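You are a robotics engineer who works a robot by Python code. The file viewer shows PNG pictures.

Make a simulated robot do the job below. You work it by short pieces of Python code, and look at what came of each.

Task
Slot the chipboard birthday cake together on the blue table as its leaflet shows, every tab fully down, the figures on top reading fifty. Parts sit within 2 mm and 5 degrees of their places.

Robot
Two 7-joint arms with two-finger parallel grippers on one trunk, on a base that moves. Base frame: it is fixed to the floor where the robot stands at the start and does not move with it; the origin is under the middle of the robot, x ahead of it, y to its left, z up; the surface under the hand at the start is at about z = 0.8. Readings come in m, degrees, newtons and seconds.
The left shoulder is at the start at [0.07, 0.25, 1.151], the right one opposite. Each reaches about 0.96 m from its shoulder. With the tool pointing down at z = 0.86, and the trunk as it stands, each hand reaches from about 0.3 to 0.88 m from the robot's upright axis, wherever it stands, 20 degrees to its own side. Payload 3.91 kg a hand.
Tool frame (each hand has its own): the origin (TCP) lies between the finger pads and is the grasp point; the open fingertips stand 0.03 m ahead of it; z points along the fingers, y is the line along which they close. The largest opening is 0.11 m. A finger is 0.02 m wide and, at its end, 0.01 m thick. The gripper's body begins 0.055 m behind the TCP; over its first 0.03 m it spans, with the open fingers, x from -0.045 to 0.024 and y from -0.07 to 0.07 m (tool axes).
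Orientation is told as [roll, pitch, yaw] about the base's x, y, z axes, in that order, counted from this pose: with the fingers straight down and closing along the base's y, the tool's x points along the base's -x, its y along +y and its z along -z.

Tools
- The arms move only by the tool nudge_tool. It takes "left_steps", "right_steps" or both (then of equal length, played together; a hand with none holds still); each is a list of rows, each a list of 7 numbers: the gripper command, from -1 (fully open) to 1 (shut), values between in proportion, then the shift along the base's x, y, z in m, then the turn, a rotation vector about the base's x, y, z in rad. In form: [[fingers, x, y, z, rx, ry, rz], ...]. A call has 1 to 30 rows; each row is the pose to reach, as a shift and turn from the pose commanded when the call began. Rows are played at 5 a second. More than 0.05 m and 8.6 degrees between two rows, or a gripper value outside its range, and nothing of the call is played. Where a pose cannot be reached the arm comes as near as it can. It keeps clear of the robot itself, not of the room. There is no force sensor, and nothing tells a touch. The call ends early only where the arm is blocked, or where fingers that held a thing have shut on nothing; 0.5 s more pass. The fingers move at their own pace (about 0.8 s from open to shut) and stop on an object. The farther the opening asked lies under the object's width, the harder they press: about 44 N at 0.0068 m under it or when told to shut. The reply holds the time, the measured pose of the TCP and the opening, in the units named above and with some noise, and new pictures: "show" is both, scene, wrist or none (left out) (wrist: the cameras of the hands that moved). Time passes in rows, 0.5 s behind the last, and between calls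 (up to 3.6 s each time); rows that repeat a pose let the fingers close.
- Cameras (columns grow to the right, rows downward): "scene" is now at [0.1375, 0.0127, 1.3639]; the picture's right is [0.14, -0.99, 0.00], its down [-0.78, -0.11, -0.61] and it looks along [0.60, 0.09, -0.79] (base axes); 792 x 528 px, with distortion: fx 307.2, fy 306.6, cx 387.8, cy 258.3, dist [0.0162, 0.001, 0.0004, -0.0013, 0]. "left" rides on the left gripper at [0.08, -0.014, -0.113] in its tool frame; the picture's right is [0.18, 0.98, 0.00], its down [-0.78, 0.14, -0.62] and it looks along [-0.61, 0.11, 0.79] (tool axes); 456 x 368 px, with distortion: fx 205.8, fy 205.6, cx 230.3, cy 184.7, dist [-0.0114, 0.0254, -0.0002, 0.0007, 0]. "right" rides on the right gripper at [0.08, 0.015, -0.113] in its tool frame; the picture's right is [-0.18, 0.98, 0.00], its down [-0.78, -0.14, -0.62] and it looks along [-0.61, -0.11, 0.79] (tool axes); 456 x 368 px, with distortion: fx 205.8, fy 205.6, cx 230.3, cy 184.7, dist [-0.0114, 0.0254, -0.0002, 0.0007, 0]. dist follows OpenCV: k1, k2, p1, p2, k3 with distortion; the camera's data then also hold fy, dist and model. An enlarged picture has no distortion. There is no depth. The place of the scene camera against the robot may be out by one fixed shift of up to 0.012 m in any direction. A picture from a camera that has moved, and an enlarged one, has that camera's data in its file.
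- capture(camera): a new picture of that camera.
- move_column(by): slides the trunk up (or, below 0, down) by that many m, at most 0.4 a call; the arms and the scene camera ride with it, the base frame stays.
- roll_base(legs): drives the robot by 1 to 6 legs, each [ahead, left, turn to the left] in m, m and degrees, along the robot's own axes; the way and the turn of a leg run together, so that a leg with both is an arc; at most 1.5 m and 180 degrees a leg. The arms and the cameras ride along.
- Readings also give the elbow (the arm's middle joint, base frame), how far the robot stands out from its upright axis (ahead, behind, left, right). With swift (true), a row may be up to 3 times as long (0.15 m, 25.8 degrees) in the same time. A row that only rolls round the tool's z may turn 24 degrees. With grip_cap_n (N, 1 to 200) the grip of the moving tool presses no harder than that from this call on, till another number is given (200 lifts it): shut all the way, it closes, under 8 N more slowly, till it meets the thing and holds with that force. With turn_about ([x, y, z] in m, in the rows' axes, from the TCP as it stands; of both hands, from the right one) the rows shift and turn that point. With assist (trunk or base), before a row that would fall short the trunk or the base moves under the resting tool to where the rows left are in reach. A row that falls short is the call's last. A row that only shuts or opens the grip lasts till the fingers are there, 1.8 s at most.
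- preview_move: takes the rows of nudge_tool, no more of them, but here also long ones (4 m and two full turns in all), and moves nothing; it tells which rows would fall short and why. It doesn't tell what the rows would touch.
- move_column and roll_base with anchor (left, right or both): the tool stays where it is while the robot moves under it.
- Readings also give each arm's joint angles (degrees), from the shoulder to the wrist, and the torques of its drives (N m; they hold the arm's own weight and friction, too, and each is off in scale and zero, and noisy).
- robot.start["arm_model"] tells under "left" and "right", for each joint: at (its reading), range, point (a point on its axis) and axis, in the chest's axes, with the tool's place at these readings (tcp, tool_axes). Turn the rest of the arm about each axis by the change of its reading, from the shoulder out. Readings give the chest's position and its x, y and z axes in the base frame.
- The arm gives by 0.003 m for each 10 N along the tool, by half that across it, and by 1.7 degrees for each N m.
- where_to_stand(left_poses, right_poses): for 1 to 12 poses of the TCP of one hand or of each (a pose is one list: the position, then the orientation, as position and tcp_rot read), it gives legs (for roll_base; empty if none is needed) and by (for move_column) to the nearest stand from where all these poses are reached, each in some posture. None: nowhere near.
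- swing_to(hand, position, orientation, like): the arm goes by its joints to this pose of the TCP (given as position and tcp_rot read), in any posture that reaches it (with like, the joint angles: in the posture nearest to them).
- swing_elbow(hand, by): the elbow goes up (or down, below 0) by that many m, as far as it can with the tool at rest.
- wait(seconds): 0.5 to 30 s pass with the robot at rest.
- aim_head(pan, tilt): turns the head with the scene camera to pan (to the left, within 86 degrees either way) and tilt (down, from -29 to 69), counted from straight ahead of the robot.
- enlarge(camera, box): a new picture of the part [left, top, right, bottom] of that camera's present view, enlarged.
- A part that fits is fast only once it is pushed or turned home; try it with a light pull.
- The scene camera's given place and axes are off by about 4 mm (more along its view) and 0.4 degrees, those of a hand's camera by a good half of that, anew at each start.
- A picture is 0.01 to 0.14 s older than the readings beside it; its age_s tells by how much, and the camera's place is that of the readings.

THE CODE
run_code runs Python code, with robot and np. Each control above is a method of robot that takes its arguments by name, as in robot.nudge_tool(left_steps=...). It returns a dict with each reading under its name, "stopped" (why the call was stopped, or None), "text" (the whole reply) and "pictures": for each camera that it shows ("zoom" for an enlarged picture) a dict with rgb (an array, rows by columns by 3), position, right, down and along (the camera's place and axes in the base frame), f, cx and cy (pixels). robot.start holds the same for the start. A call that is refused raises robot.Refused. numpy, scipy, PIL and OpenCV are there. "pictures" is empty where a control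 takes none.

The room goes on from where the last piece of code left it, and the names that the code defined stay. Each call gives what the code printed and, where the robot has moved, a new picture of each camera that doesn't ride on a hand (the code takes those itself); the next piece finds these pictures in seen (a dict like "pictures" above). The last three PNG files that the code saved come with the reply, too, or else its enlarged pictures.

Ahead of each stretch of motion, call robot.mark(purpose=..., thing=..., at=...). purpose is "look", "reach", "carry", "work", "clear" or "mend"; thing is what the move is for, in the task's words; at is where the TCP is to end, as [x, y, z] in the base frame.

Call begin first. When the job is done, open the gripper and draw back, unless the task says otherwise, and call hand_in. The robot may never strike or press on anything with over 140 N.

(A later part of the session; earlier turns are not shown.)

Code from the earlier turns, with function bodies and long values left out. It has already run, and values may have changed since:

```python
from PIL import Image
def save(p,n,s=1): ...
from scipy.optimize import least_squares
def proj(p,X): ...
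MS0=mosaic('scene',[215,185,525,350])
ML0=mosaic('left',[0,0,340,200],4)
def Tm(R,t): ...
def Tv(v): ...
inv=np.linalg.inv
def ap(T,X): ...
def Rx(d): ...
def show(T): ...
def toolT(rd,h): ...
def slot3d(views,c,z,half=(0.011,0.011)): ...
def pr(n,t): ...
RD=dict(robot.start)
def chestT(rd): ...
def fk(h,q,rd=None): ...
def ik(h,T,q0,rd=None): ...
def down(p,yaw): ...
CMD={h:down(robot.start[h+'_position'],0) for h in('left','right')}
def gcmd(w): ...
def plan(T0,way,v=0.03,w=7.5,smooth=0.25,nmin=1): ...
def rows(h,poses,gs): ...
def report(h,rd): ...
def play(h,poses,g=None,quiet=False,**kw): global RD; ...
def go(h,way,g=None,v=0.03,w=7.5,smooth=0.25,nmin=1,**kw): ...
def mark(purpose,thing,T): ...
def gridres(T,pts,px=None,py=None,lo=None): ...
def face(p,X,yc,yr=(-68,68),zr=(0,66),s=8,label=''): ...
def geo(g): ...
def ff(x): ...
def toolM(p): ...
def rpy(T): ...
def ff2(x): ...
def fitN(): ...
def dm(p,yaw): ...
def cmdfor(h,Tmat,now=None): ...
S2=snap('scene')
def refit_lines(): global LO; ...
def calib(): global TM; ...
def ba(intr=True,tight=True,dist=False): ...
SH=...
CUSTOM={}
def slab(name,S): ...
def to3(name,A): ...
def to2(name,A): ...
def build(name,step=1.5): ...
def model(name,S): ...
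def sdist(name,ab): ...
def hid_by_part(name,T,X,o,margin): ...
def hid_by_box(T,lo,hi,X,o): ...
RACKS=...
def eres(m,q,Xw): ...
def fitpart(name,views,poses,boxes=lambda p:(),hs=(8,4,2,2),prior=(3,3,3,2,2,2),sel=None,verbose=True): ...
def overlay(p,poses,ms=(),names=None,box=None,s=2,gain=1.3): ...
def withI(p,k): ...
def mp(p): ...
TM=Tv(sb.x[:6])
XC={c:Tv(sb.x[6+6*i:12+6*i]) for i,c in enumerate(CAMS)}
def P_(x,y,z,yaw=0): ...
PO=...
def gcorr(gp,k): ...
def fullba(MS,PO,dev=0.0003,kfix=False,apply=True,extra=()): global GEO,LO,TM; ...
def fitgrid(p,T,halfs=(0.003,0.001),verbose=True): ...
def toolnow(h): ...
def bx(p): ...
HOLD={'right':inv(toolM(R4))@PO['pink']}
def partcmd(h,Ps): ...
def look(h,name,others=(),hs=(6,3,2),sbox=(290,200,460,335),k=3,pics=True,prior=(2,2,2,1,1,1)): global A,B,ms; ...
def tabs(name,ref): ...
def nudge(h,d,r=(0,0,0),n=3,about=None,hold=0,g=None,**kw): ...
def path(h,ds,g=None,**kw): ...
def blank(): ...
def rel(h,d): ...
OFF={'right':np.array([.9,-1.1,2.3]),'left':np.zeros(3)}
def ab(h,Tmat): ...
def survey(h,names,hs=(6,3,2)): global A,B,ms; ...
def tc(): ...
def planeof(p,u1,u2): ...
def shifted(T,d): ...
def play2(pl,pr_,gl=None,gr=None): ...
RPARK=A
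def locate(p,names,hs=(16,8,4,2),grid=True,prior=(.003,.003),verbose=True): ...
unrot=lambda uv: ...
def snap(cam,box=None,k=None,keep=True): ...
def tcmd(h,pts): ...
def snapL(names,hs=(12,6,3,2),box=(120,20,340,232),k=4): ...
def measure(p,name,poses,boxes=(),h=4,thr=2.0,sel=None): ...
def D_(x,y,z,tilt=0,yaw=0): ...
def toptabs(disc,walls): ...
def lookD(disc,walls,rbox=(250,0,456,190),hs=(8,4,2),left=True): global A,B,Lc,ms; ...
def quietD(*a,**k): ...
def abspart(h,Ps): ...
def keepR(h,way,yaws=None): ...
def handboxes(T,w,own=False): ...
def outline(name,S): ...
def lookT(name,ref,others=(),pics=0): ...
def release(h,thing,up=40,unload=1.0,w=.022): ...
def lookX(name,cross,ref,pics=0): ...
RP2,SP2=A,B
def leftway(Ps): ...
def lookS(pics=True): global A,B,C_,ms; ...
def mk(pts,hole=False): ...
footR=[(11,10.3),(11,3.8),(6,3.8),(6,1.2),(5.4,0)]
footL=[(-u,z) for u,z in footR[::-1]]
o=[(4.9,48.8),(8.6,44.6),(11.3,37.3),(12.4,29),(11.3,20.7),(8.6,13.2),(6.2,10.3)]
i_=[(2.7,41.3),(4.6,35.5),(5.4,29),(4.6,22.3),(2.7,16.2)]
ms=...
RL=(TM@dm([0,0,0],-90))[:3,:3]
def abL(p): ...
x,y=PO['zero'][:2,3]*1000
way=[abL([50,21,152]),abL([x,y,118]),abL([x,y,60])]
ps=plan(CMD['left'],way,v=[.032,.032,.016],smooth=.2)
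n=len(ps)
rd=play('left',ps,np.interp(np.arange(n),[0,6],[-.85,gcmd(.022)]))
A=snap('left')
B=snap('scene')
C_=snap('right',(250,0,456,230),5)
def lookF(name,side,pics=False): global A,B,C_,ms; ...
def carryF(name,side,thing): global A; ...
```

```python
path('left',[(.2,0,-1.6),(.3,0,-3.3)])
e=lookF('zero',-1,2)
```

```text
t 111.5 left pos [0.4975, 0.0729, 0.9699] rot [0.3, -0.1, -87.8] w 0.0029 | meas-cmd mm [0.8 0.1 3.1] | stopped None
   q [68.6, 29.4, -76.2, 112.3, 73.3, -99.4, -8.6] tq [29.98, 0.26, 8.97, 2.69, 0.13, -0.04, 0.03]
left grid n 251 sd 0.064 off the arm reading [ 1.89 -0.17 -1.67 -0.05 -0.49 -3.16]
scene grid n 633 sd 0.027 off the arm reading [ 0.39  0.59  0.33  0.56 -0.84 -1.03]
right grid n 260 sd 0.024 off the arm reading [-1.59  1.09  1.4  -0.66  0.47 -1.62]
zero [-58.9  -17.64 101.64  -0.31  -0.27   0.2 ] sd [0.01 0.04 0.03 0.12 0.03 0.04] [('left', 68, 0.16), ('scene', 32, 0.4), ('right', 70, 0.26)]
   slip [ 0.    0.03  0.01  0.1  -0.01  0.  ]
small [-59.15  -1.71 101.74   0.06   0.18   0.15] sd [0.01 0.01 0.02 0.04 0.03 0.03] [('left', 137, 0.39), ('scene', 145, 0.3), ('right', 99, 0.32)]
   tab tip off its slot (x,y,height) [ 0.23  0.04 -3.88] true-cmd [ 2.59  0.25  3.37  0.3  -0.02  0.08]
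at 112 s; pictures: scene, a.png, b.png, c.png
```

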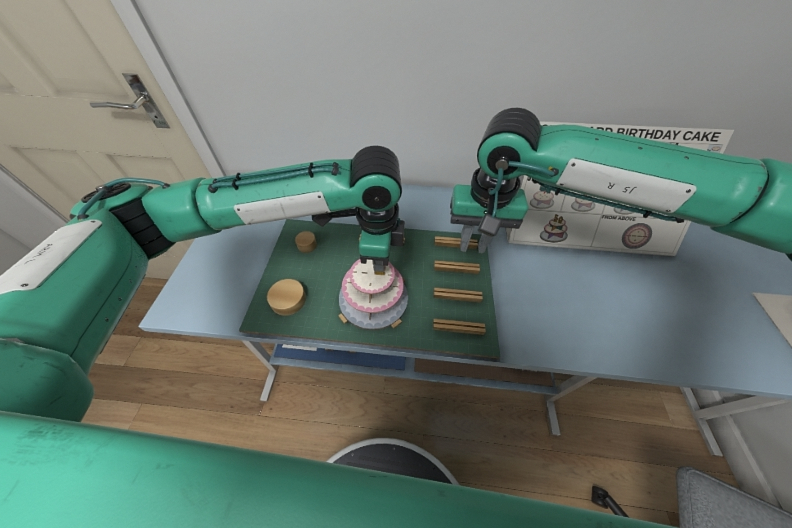

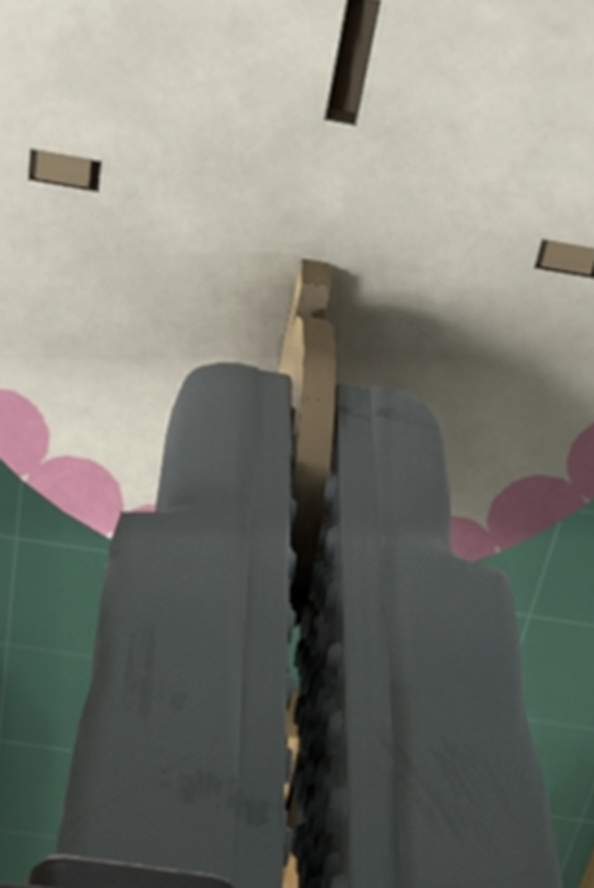

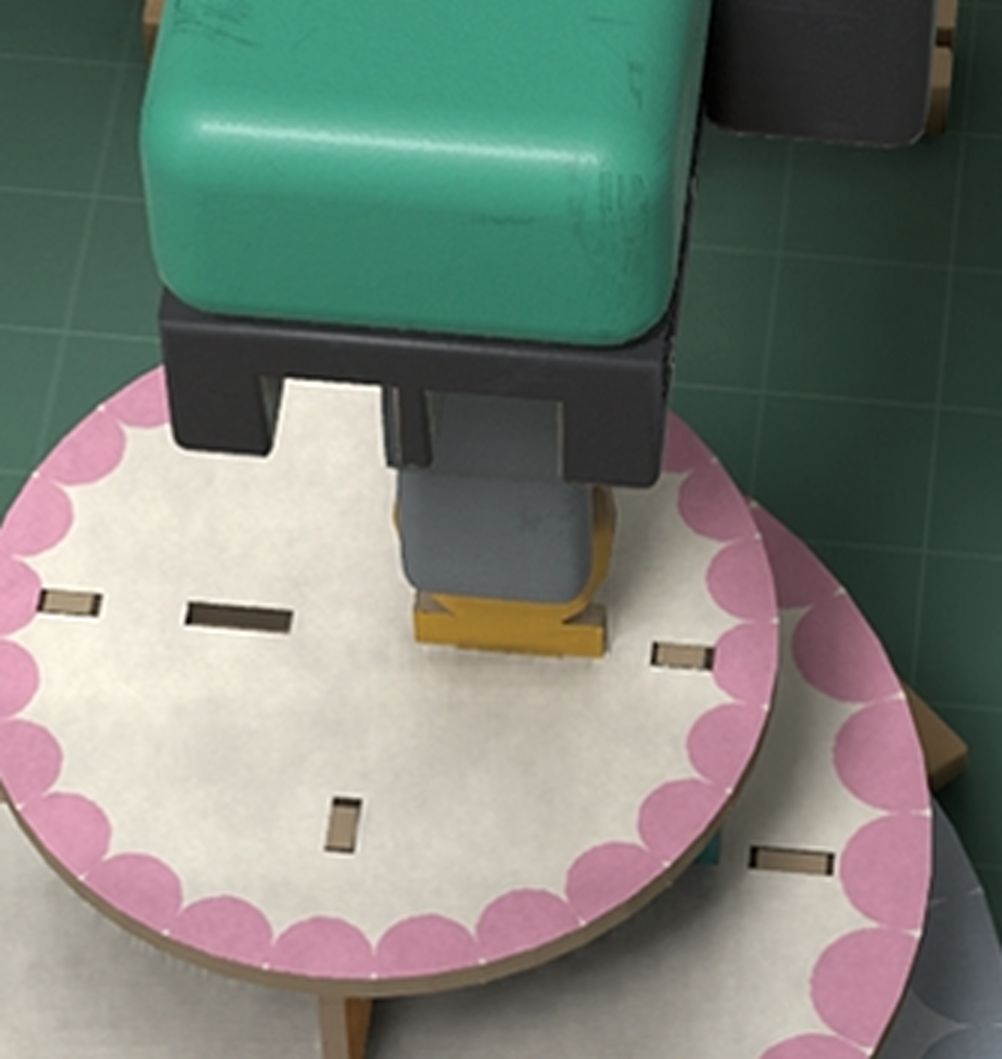

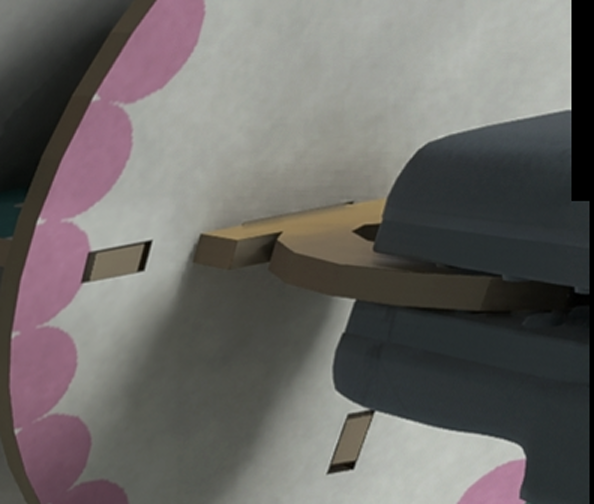

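```python
up=rel('left',(0,0,40));mark('clear','figure 0',up)
ps=[CMD['left']]+plan(CMD['left'],[up],v=.025);play('left',ps,[gcmd(.022)]*len(ps))
x,y=PO['five'][:2,3]*1000;OFF['left']=np.array([1.5,-.2,2.0])
way=[abL([25,-27,196]),abL([x,y,125]),abL([x,y,59])];mark('reach','figure 5',way[-1])
rd=go('left',way,v=[.032,.032,.018],smooth=.2);print([l for l in rd['text'].split('\n') if 'reach' in l])
A=snap('left');B=snap('scene');print(rpy(toolM(A)),(rpy(toolM(A))-rpy(inv(TM)@CMD['left'])).round(2))
C_=snap('right',(250,0,456,230),5);fitpart('five',[A,B,C_],PO,bx,hs=(3,2),prior=(.5,.5,.05,.1,.5,.5));fitpart('small',[B,C_],PO,bx,hs=(4,2));ms=fitpart('zero',[B,C_],PO,bx,hs=(8,4,2));save(A,'a.png');Image.fromarray(overlay(B,PO,ms,s=4)).save('b.png')
```

```text
t 113.2 left pos [0.4972, 0.0739, 1.0066] rot [0.2, 0.0, -87.8] w 0.0217 | meas-cmd mm [ 0.5  1.  -0.2] | stopped None
   q [75.2, 29.9, -77.8, 113.1, 79.5, -99.2, -6.8] tq [30.55, 0.98, 9.39, 1.74, 0.02, 0.04, -0.05]
t 115.9 left pos [0.6719, 0.0636, 0.8699] rot [0.2, 0.0, -87.8] w 0.0217 | meas-cmd mm [-0.7  1.5 -0.4] | stopped None
   q [69.8, 17.4, -82.2, 71.9, 70.9, -85.2, -33.9] tq [38.47, 0.0, 9.23, 4.71, 0.12, 0.01, -0.03]
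[]
left grid n 149 sd 0.056 off the arm reading [ 2.13 -0.24 -1.71 -0.76  1.56 -1.95]
scene grid n 660 sd 0.027 off the arm reading [ 0.36  0.62  0.28  0.59 -0.83 -1.04]
[114.88 -33.27  58.5    0.28   0.02 -89.89] [1.26 2.07 1.5  0.28 0.02 0.11]
right grid n 251 sd 0.022 off the arm reading [-1.56  1.1   1.36 -0.76  0.44 -1.65]
five [115.25 -35.62   3.86  -0.2   -0.12  -0.08] sd [0.02 0.04 0.03 0.07 0.03 0.07] [('left', 177, 0.24), ('scene', 14, 0.2), ('right', 68, 0.11)]
small [-59.53  -1.82 101.91  -0.01   0.18   0.09] sd [0.02 0.02 0.03 0.03 0.03 0.03] [('scene', 211, 0.15), ('right', 126, 0.27)]
zero [-59.25 -17.75 101.72  -0.05  -0.05   0.13] sd [0.01 0.03 0.02 0.07 0.02 0.03] [('scene', 159, 0.13), ('right', 170, 0.2)]
at 116 s; pictures: scene, a.png, b.png
```

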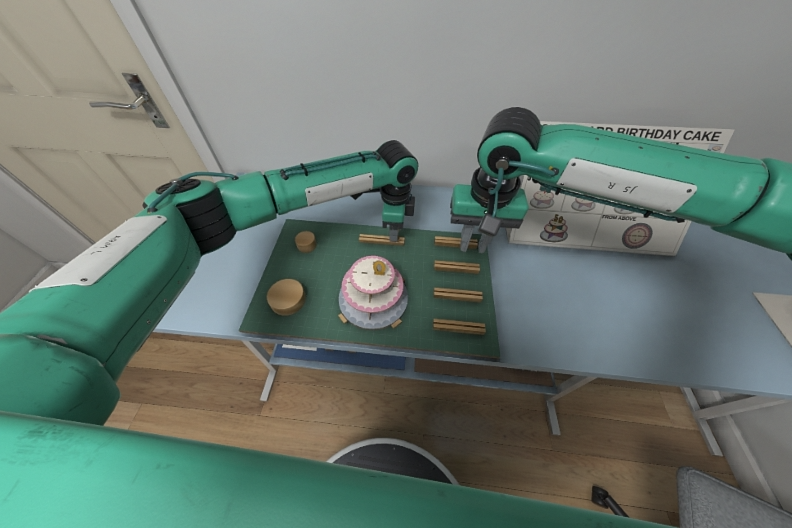

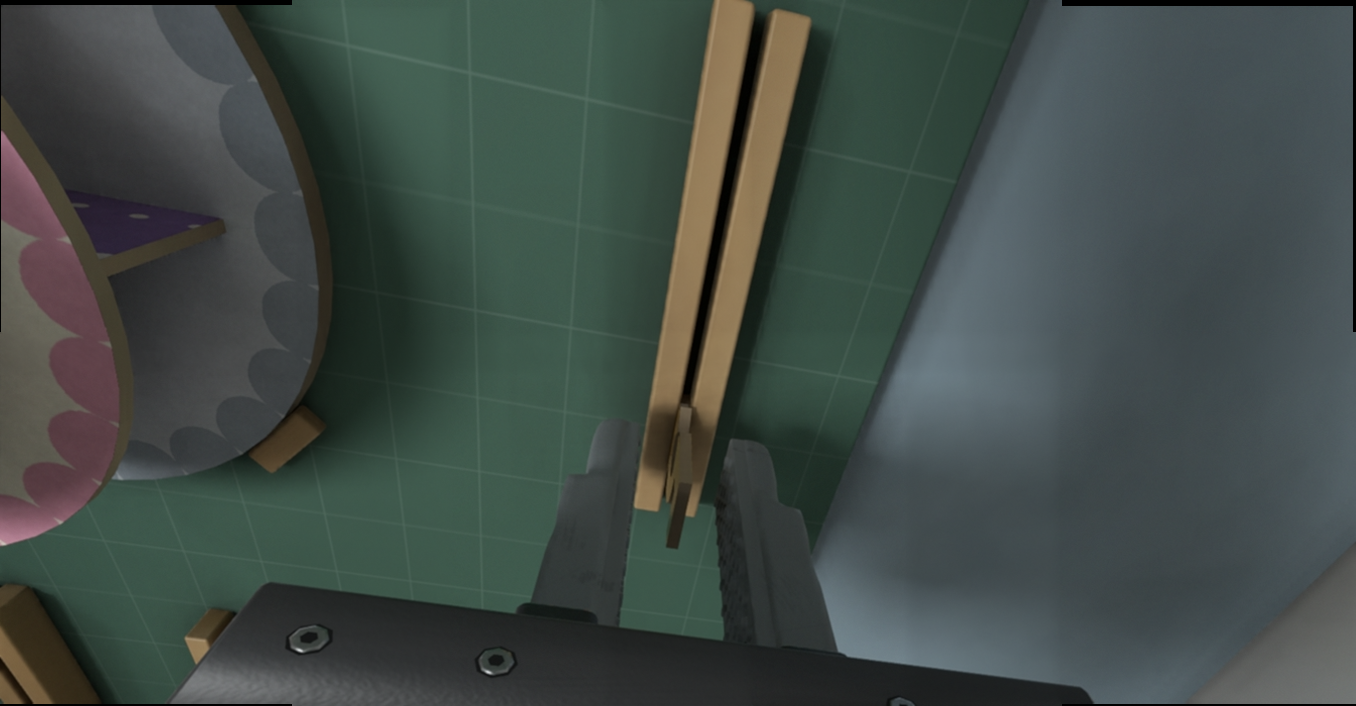

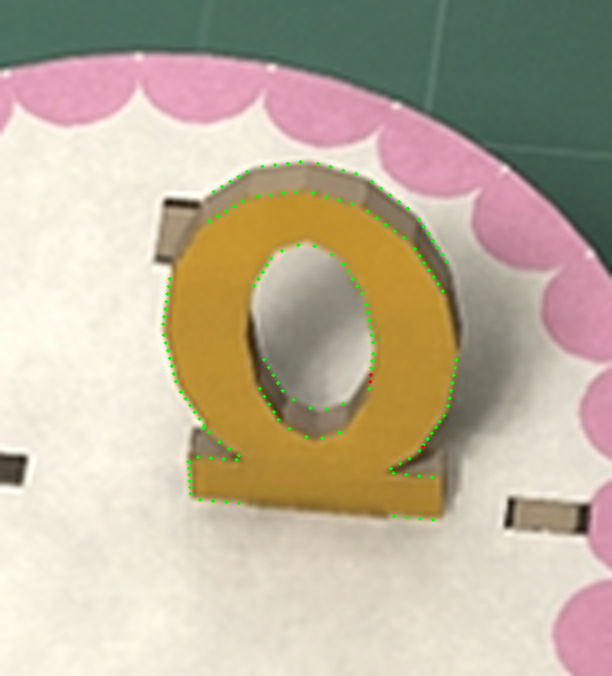

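```python
play('left',[CMD['left']],[1]);assert .001<RD['left_gripper_width']<.0045
A=snap('left');B=snap('scene');C_=snap('right',(250,0,456,230),5);fitpart('five',[A,B,C_],PO,bx,hs=(5,3,2),prior=(.5,.7,.7,.3,.5,.3))
HOLD['left']=inv(toolM(A))@PO['five'];print(show(HOLD['left']))
sx,sy,sz=ap(PO['small'],[0,.016,0])*1000;d=(toolM(A)[:3,3]-PO['five'][:3,3])*1000;OFF['left']=np.array([2.1,.3,2.3])
way=[rel('left',(0,0,45))]+[abL(np.array(p)+d) for p in([50,sy+2,128],[sx,sy+4,134],[sx,sy,sz+3.8+4])]
mark('carry','figure 5',abL(np.array([sx,sy,sz])+d))
rd=go('left',way,v=[.02,.032,.03,.012],smooth=.2);sh=[l for l in rd['text'].split('\n') if 'reach' in l];print(sh)
if not sh: e=lookF('five',1,1)
```

```text
t 117.4 left pos [0.673, 0.0644, 0.8709] rot [0.3, 0.1, -87.8] w 0.0027 | meas-cmd mm [0.4 2.3 0.6] | stopped None
   q [69.8, 17.3, -82.3, 71.8, 70.7, -85.2, -33.9] tq [37.93, -0.23, 9.33, 3.2, 0.1, -0.01, -0.01]
left grid n 77 sd 0.035 off the arm reading [ 1.79 -0.76 -1.57 -0.13  1.12 -1.7 ]
scene grid n 661 sd 0.027 off the arm reading [ 0.39  0.59  0.28  0.61 -0.78 -1.  ]
right grid n 251 sd 0.021 off the arm reading [-1.52  1.03  1.41 -0.74  0.39 -1.64]
five [115.61 -35.46   3.62  -0.13  -0.44   0.02] sd [0.12 0.11 0.16 0.28 0.45 0.24] [('left', 3, 0.71), ('scene', 10, 0.04), ('right', 22, 0.29)]
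[ -1.87   1.88  55.16 127.07 127.06   0.39]
t 120.6 left pos [0.4933, 0.107, 0.9751] rot [0.5, 0.1, -87.9] w 0.0027 | meas-cmd mm [ 0.1  1.  -0.8] | stopped None
   q [72.2, 35.0, -79.1, 115.3, 76.3, -96.5, -9.7] tq [29.59, 2.45, 9.01, 2.34, 0.16, 0.03, -0.1]
[]
left grid n 298 sd 0.063 off the arm reading [ 2.32 -1.7  -1.21  0.96  0.32 -2.53]
scene grid n 606 sd 0.026 off the arm reading [ 0.42  0.66  0.31  0.64 -0.84 -1.01]
right grid n 264 sd 0.025 off the arm reading [-1.61  1.09  1.39 -0.66  0.46 -1.64]
five [-59.64  14.62 107.26  -0.21  -0.34  -0.01] sd [0.04 0.04 0.08 0.17 0.14 0.14] [('left', 28, 1.25), ('scene', 44, 0.09), ('right', 6, 2.06)]
   slip [-0.61  0.07 -1.34  0.11  0.13  0.  ]
small [-59.47  -1.69 101.67  -0.09   0.07   0.12] sd [0.01 0.01 0.02 0.03 0.03 0.03] [('left', 128, 0.35), ('scene', 168, 0.29), ('right', 112, 0.24)]
   tab tip off its slot (x,y,height) [-0.12  0.29  1.81] true-cmd [ 2.59  0.86  1.18  0.43  0.07 -0.02]
at 121 s; pictures: scene, a.png, b.png, c.png
```

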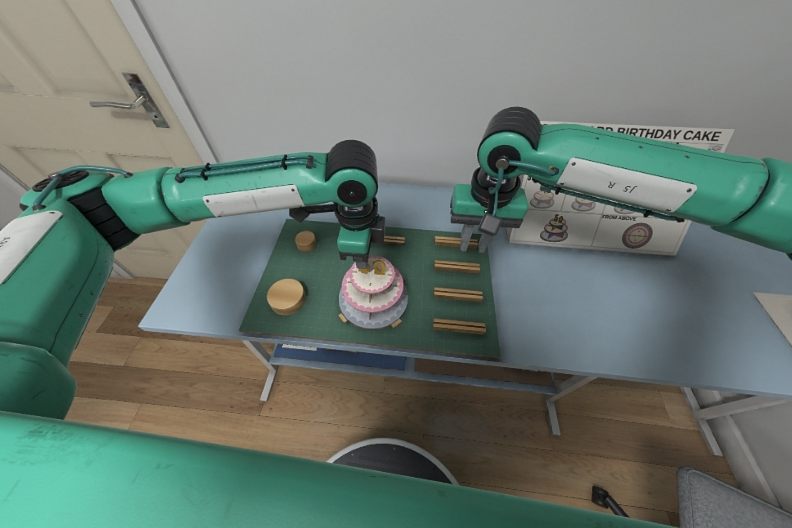

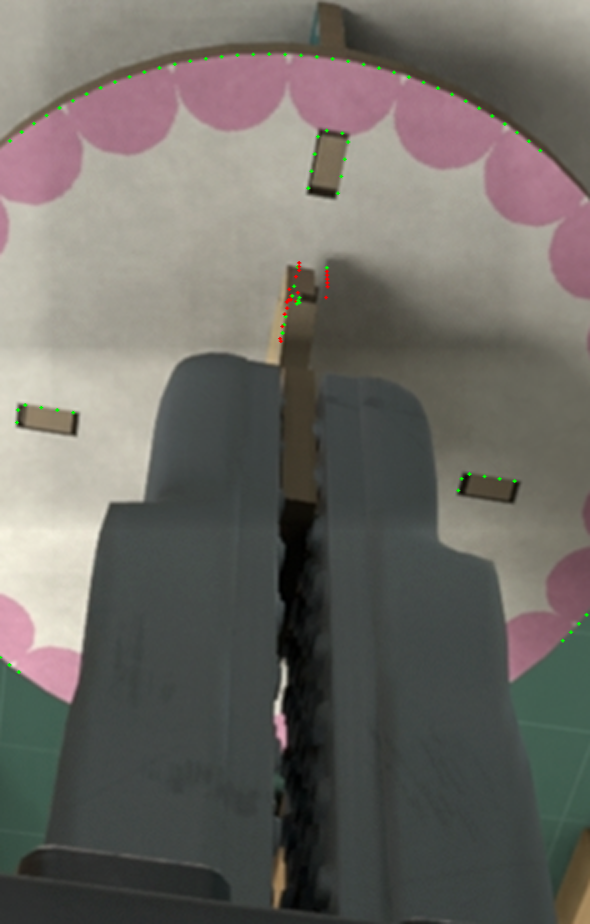

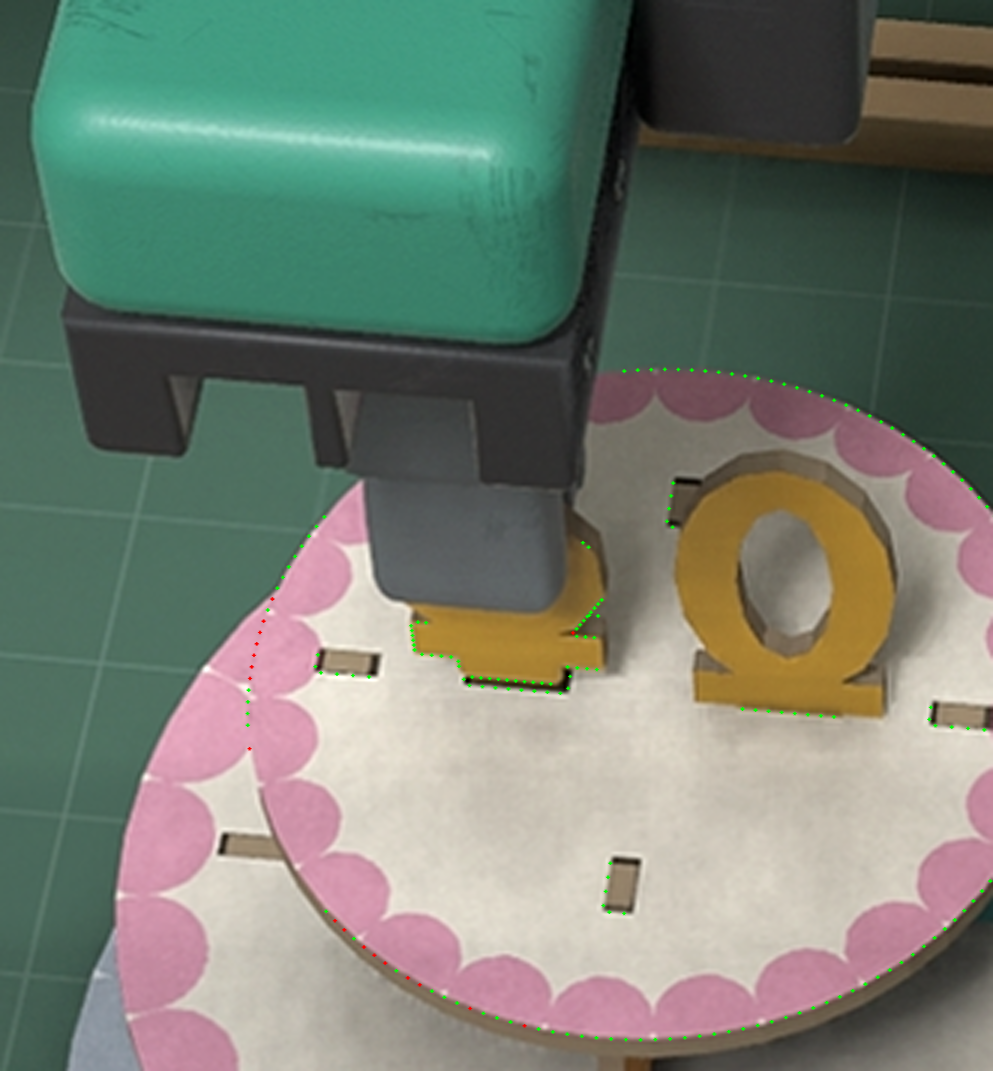

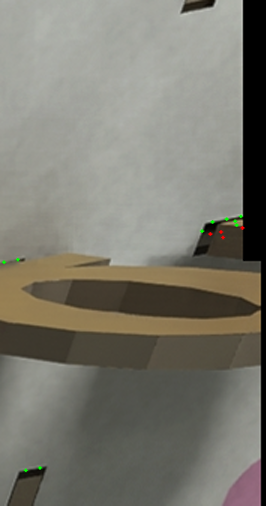

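```python
HOLD['left'][1,3]=0;HOLD['left'][2,3]=.0547
PO['five']=toolM(A)@HOLD['left'];fitpart('five',[A,B],PO,bx,hs=(5,3,2),prior=(.5,1,1,.3,.3,.2));HOLD['left']=inv(toolM(A))@PO['five'];print(show(HOLD['left']))
e=lookF('five',1,1)
```

```text
five [-60.99  14.28 109.23  -0.34  -0.34  -0.11] sd [0.03 0.04 0.07 0.17 0.12 0.14] [('left', 38, 0.52), ('scene', 44, 0.08)]
[ -2.15  -0.06  54.52 127.02 127.22   0.55]
left grid n 298 sd 0.060 off the arm reading [ 2.33 -1.68 -1.21  1.    0.31 -2.56]
scene grid n 606 sd 0.028 off the arm reading [ 0.42  0.67  0.32  0.65 -0.83 -1.01]
right grid n 264 sd 0.024 off the arm reading [-1.6   1.08  1.38 -0.69  0.42 -1.64]
five [-60.95  14.27 109.17  -0.37  -0.39   0.01] sd [0.02 0.04 0.05 0.17 0.12 0.08] [('left', 37, 0.52), ('scene', 44, 0.08), ('right', 10, 0.25)]
   slip [ 0.03 -0.   -0.07 -0.04 -0.06  0.11]
small [-59.47  -1.69 101.69  -0.08   0.08   0.11] sd [0.01 0.01 0.02 0.03 0.03 0.03] [('left', 125, 0.33), ('scene', 168, 0.29), ('right', 113, 0.25)]
   tab tip off its slot (x,y,height) [-1.42 -0.07  3.7 ] true-cmd [ 2.6   0.85  1.19  0.42  0.07 -0.02]
at 121 s; pictures: a.png, b.png, c.png
```

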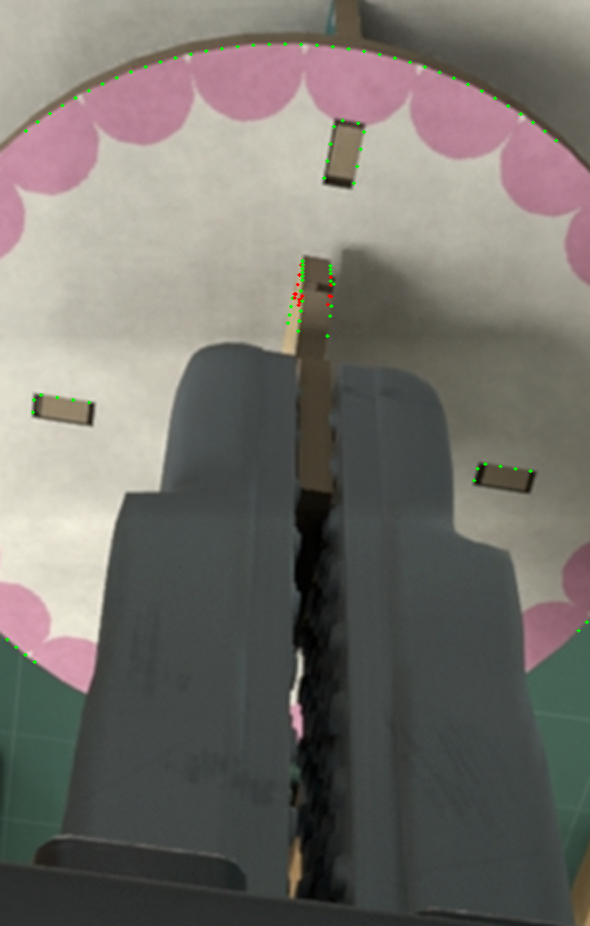

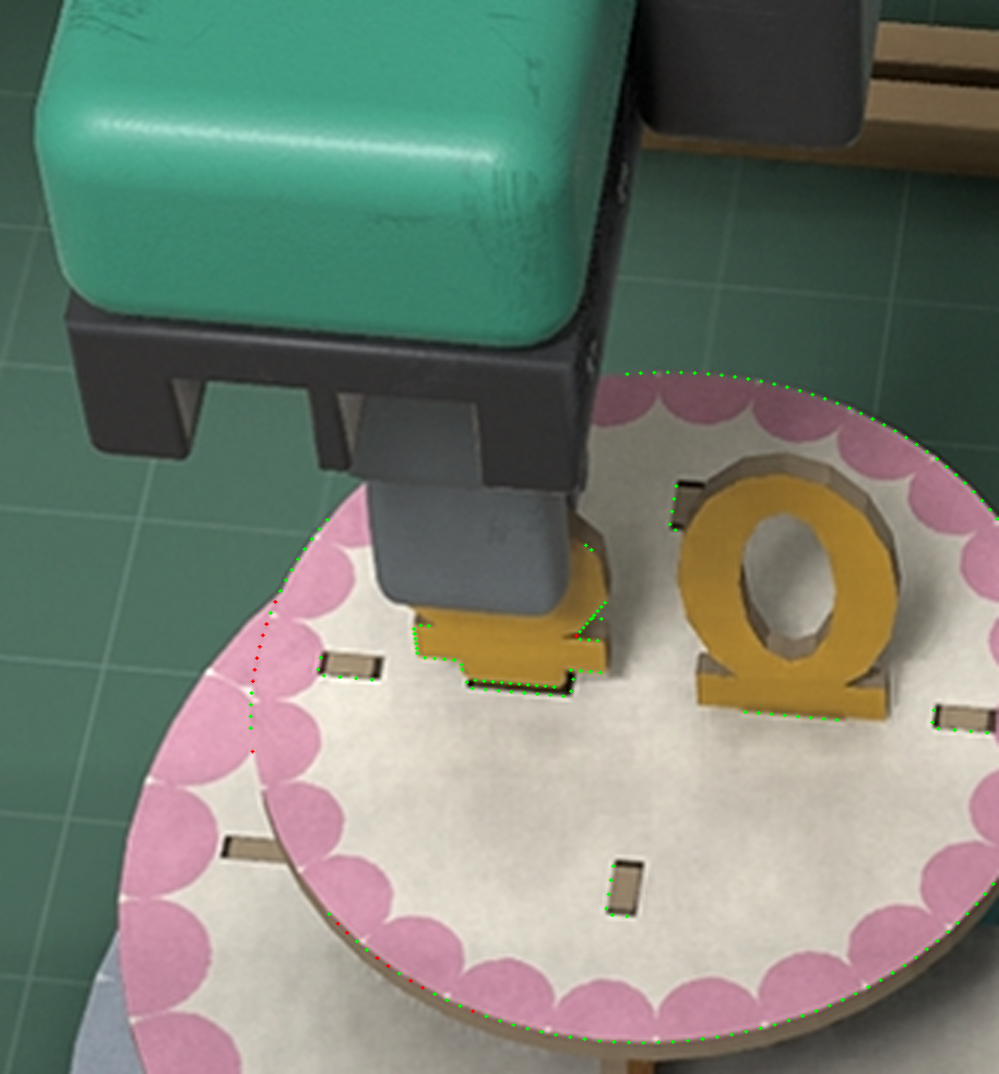

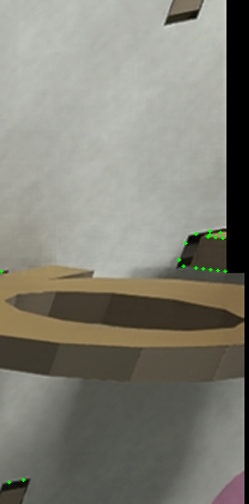

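```python
mark('work','figure 5',rel('left',(1.6,.3,-8)))
path('left',[(.6,.2,-2.2),(1.0,.3,-4.2),(1.3,.3,-5.2),(1.7,.3,-5.5),(2.1,.3,-5.7)])
e=lookF('five',1)
```

```text
t 121.9 left pos [0.4957, 0.1077, 0.972] rot [0.5, 0.0, -87.9] w 0.0027 | meas-cmd mm [0.4 1.3 1.8] | stopped None
   q [71.8, 35.1, -79.3, 115.0, 75.9, -96.1, -10.2] tq [30.1, 2.24, 9.34, 2.84, 0.17, -0.05, 0.08]
left grid n 156 sd 0.019 off the arm reading [ 3.14 -0.03  0.7   1.98 -0.23 -1.09]
scene grid n 604 sd 0.027 off the arm reading [ 0.44  0.69  0.29  0.66 -0.82 -1.  ]
right grid n 262 sd 0.023 off the arm reading [-1.6   1.16  1.35 -0.65  0.46 -1.64]
five [-59.31  12.15 104.41  -0.22  -1.03   0.19] sd [0.03 0.09 0.14 0.29 0.19 0.12] [('left', 32, 0.77), ('scene', 14, 1.51), ('right', 9, 1.36)]
   slip [ 0.2  -0.3  -0.31  0.1  -0.65  0.16]
small [-59.59  -0.88 102.01  -0.13   0.25  -0.09] sd [0.01 0.01 0.03 0.03 0.03 0.03] [('left', 59, 1.22), ('scene', 166, 0.16), ('right', 116, 0.22)]
   tab tip off its slot (x,y,height) [ 0.33 -2.98 -1.38] true-cmd [ 1.95 -1.32  2.44  0.41  0.13  0.01]
at 122 s; pictures: scene, a.png
```

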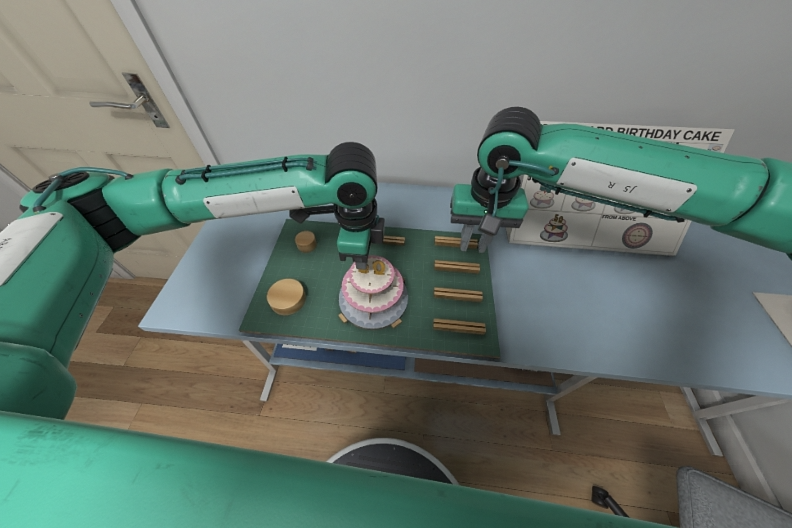

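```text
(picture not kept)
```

```python
XC['left']=XC['left']@Tv(np.array([2.3,-1.2,-1.3,.5,.3,-2.4])/1000)
HOLD['left']=Tv(np.r_[np.array([-2.15,-.03,54.59])/1000,np.radians([127.02,127.22,.55])]);PO['small']=P_(-59.5,-1,101.75,.1)
e=lookF('five',1,1)
```

```text
left grid n 292 sd 0.059 off the arm reading [ 1.43 -1.24  0.04  0.54 -1.    1.45]
scene grid n 604 sd 0.026 off the arm reading [ 0.45  0.68  0.29  0.65 -0.83 -1.  ]
right grid n 263 sd 0.023 off the arm reading [-1.61  1.14  1.36 -0.7   0.5  -1.63]
five [-59.51  15.53 104.72  -0.4   -0.43  -0.07] sd [0.02 0.04 0.06 0.18 0.14 0.07] [('left', 34, 0.42), ('scene', 34, 0.1), ('right', 19, 0.23)]
   slip [ 0.03  0.09 -0.11 -0.06 -0.12  0.04]
small [-59.52  -0.76 101.76  -0.2    0.13  -0.08] sd [0.01 0.01 0.02 0.03 0.03 0.03] [('left', 126, 0.34), ('scene', 170, 0.27), ('right', 115, 0.22)]
   tab tip off its slot (x,y,height) [ 0.01  0.27 -0.79] true-cmd [ 1.93  1.72  2.55  0.4   0.07 -0.01]
at 122 s; pictures: a.png, b.png, c.png
```

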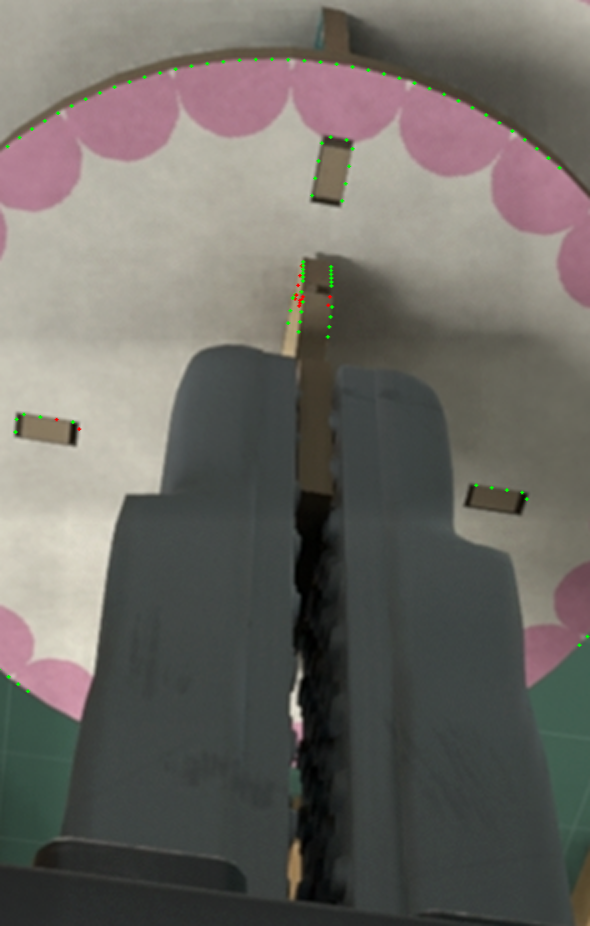

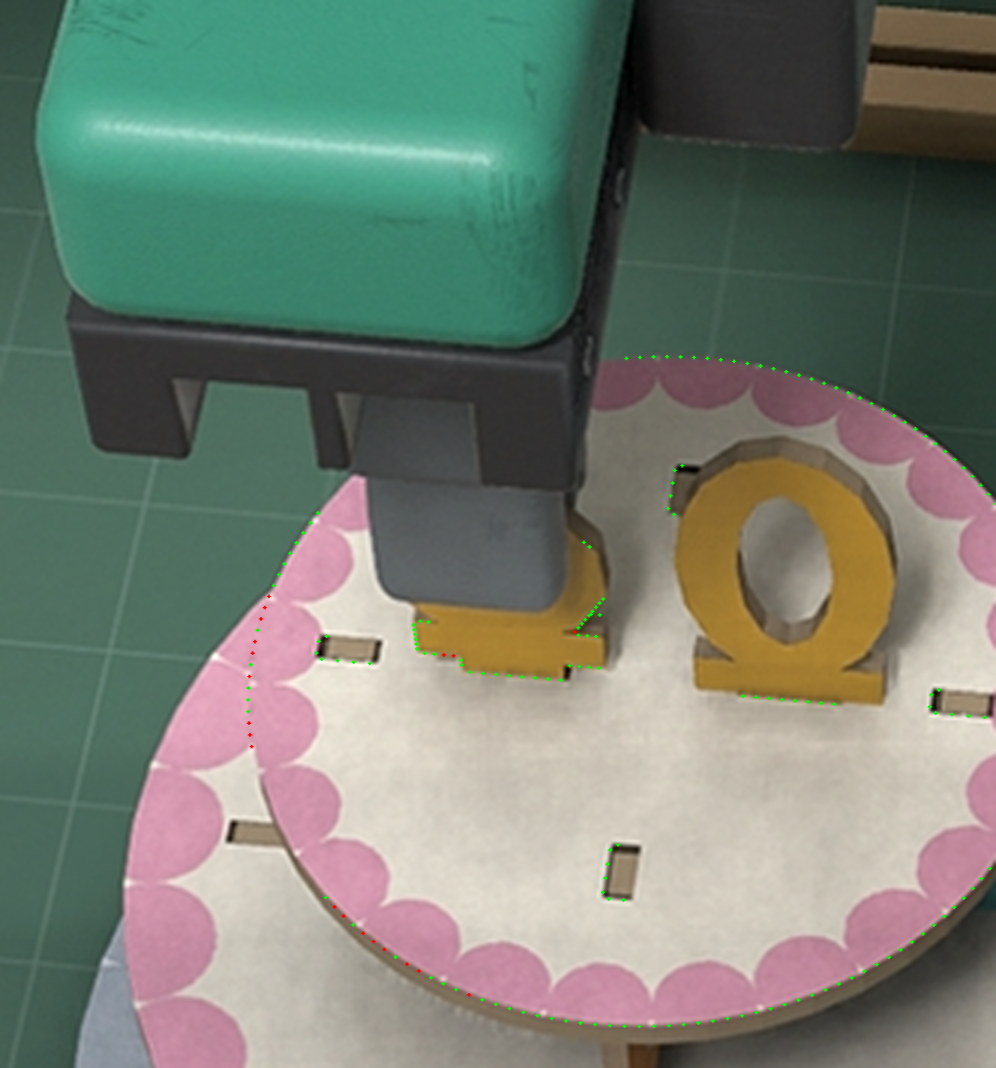

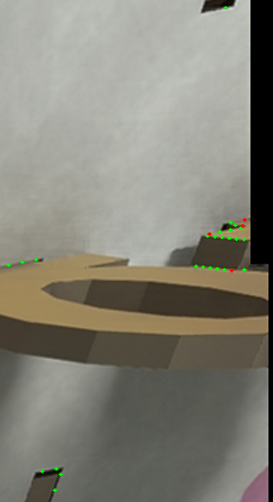

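```python
path('left',[(-.1,0,-1.5),(-.2,0,-3.0),(-.2,0,-4.2)])
e=lookF('five',1,2)
```

```text
t 122.6 left pos [0.4952, 0.1087, 0.9679] rot [0.5, 0.1, -87.9] w 0.0027 | meas-cmd mm [0.1 2.3 1.9] | stopped None
   q [71.5, 35.1, -79.5, 114.9, 75.6, -95.9, -10.2] tq [26.55, 1.07, 7.01, 2.76, 0.05, 0.07, 0.11]
left grid n 292 sd 0.059 off the arm reading [ 0.84 -0.37  0.31 -1.31 -0.13  0.85]
scene grid n 604 sd 0.026 off the arm reading [ 0.42  0.54  0.34  0.55 -0.86 -1.  ]
right grid n 265 sd 0.025 off the arm reading [-1.55  1.09  1.49 -0.63  0.43 -1.63]
five [-59.78  15.29 101.69  -0.37  -0.64  -0.11] sd [0.02 0.04 0.06 0.19 0.13 0.06] [('left', 32, 0.24), ('scene', 31, 0.1), ('right', 23, 0.2)]
   slip [ 0.02 -0.01 -0.05  0.02 -0.21 -0.04]
small [-59.77  -0.79 101.65  -0.14   0.11  -0.01] sd [0.01 0.01 0.02 0.03 0.03 0.03] [('left', 122, 0.29), ('scene', 166, 0.27), ('right', 113, 0.27)]
   tab tip off its slot (x,y,height) [ 0.04  0.06 -3.71] true-cmd [ 1.84  1.48  3.77  0.4   0.08 -0.01]
at 123 s; pictures: scene, a.png, b.png, c.png
```

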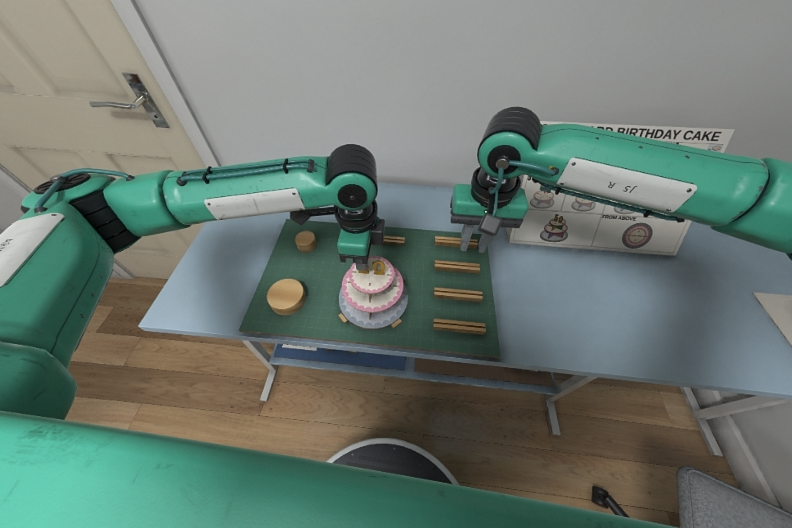

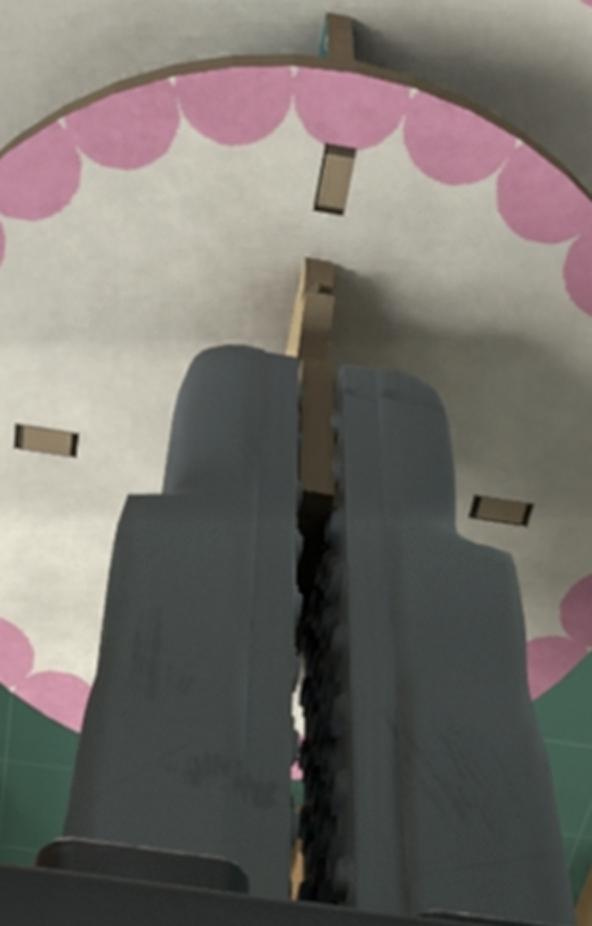

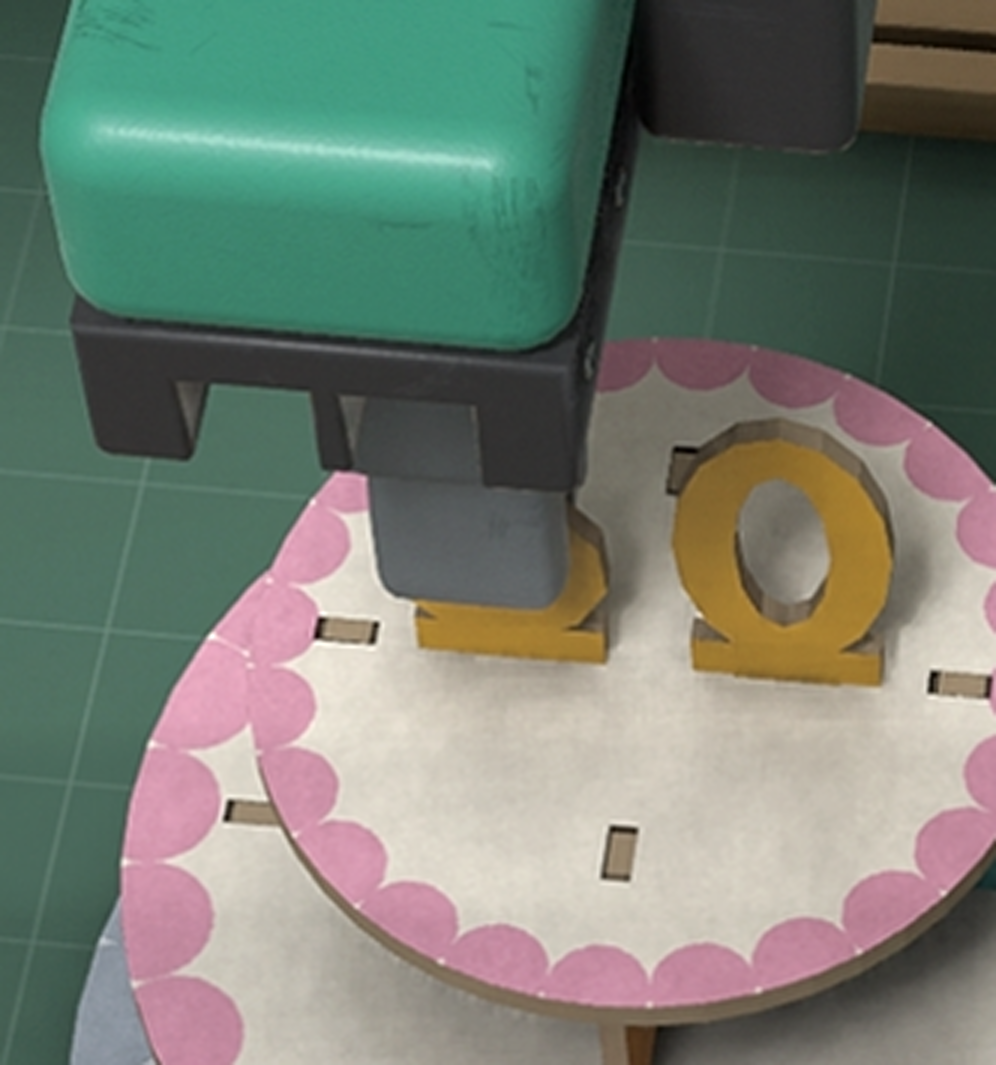

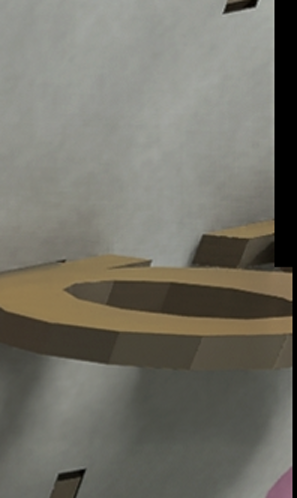

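```python
end=abL([-55,135,222]);mark('clear','figure 5',end)
ps=[CMD['left']]+plan(CMD['left'],[rel('left',(0,0,58)),end],v=[.025,.032],smooth=.2);n=len(ps)
rd=play('left',ps,np.interp(np.arange(n),[4,n-1],[gcmd(.024),-1]));print([l for l in rd['text'].split('\n') if 'reach' in l])
A=snap('left',k=4);B=snap('scene');C_=snap('right',(250,0,456,230),5);V=[A,B,C_]
cx,cy=PO['small'][:2,3]*1000
PO.update(base=P_(cx,cy,8),pink=P_(cx,cy,8.03),purple=P_(cx,cy,8.03,90),big=P_(cx,cy,60),teal=P_(cx,cy,60),orange=P_(cx,cy,60,90))
for n_ in('small','big','five','zero'): fitpart(n_,V,PO,bx,hs=(6,3,2),prior=(1,1,1,1,2,1))
for n_ in('base','pink','purple','teal','orange'): fitpart(n_,V,PO,bx,hs=(3,2),prior=(1,1,.5,.5,.5,.3))
Image.fromarray(B['rgb'][250:800,830:1350]).resize((1040,1100),Image.LANCZOS).save('a.png');Image.fromarray(np.rot90(A['rgb'],2)).save('b.png');save(C_,'c.png')
```

```text
t 125.8 left pos [0.4958, 0.2268, 1.0339] rot [0.0, -0.1, -87.9] w 0.1094 | meas-cmd mm [0.4 1.4 0.9] | stopped None
   q [75.1, 51.8, -72.9, 119.7, 84.4, -99.0, -21.8] tq [27.06, 3.03, 8.67, 1.28, 0.17, -0.1, 0.11]
[]
left grid n 413 sd 0.048 off the arm reading [ 0.77  0.36  0.78 -1.37  0.52  0.59]
scene grid n 633 sd 0.026 off the arm reading [ 0.28  0.57  0.27  0.61 -0.7  -1.11]
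right grid n 263 sd 0.022 off the arm reading [-1.51  1.04  1.33 -0.73  0.41 -1.66]
small [-59.8   -1.01 101.68  -0.15   0.02  -0.05] sd [0.01 0.01 0.02 0.03 0.03 0.04] [('left', 88, 0.23), ('scene', 180, 0.19), ('right', 115, 0.29)]
big [-59.56  -1.3   59.72  -0.15   0.14   0.24] sd [0.01 0.01 0.03 0.03 0.03 0.02] [('left', 110, 0.23), ('scene', 117, 0.22), ('right', 73, 0.25)]
five [-59.87  15.21 101.81   0.07   0.06   0.17] sd [0.01 0.05 0.04 0.1  0.05 0.08] [('left', 85, 0.47), ('scene', 180, 0.19), ('right', 25, 0.36)]
zero [-59.63 -17.02 101.73  -0.04  -0.05   0.03] sd [0.01 0.03 0.02 0.07 0.02 0.03] [('left', 0, 0), ('scene', 159, 0.12), ('right', 166, 0.17)]
base [-59.67  -1.23   8.    -0.09   0.15   0.32] sd [0.02 0.02 0.04 0.04 0.04 0.1 ] [('left', 88, 0.22), ('scene', 92, 0.19), ('right', 55, 0.26)]
pink [-59.66  -1.61   8.13  -0.14  -0.03   0.05] sd [0.02 0.12 0.15 0.14 0.04 0.02] [('left', 56, 0.23), ('scene', 13, 0.36), ('right', 51, 0.2)]
purple [-59.14  -1.25   7.57   0.08  -0.2   90.17] sd [0.19 0.26 0.22 0.29 0.09 0.21] [('left', 2, 0.08), ('scene', 55, 0.12), ('right', 0, 0)]
teal [-59.53  -1.25  59.99   0.32  -0.37  -0.07] sd [0.03 0.16 0.11 0.13 0.07 0.04] [('left', 46, 0.26), ('scene', 13, 0.17), ('right', 44, 0.23)]
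orange [-59.37  -1.32  59.81  -0.53   0.18  90.28] sd [0.06 0.23 0.04 0.09 0.09 0.07] [('left', 6, 0.09), ('scene', 45, 0.14), ('right', 12, 0.73)]
at 126 s; pictures: scene, a.png, b.png, c.png
```

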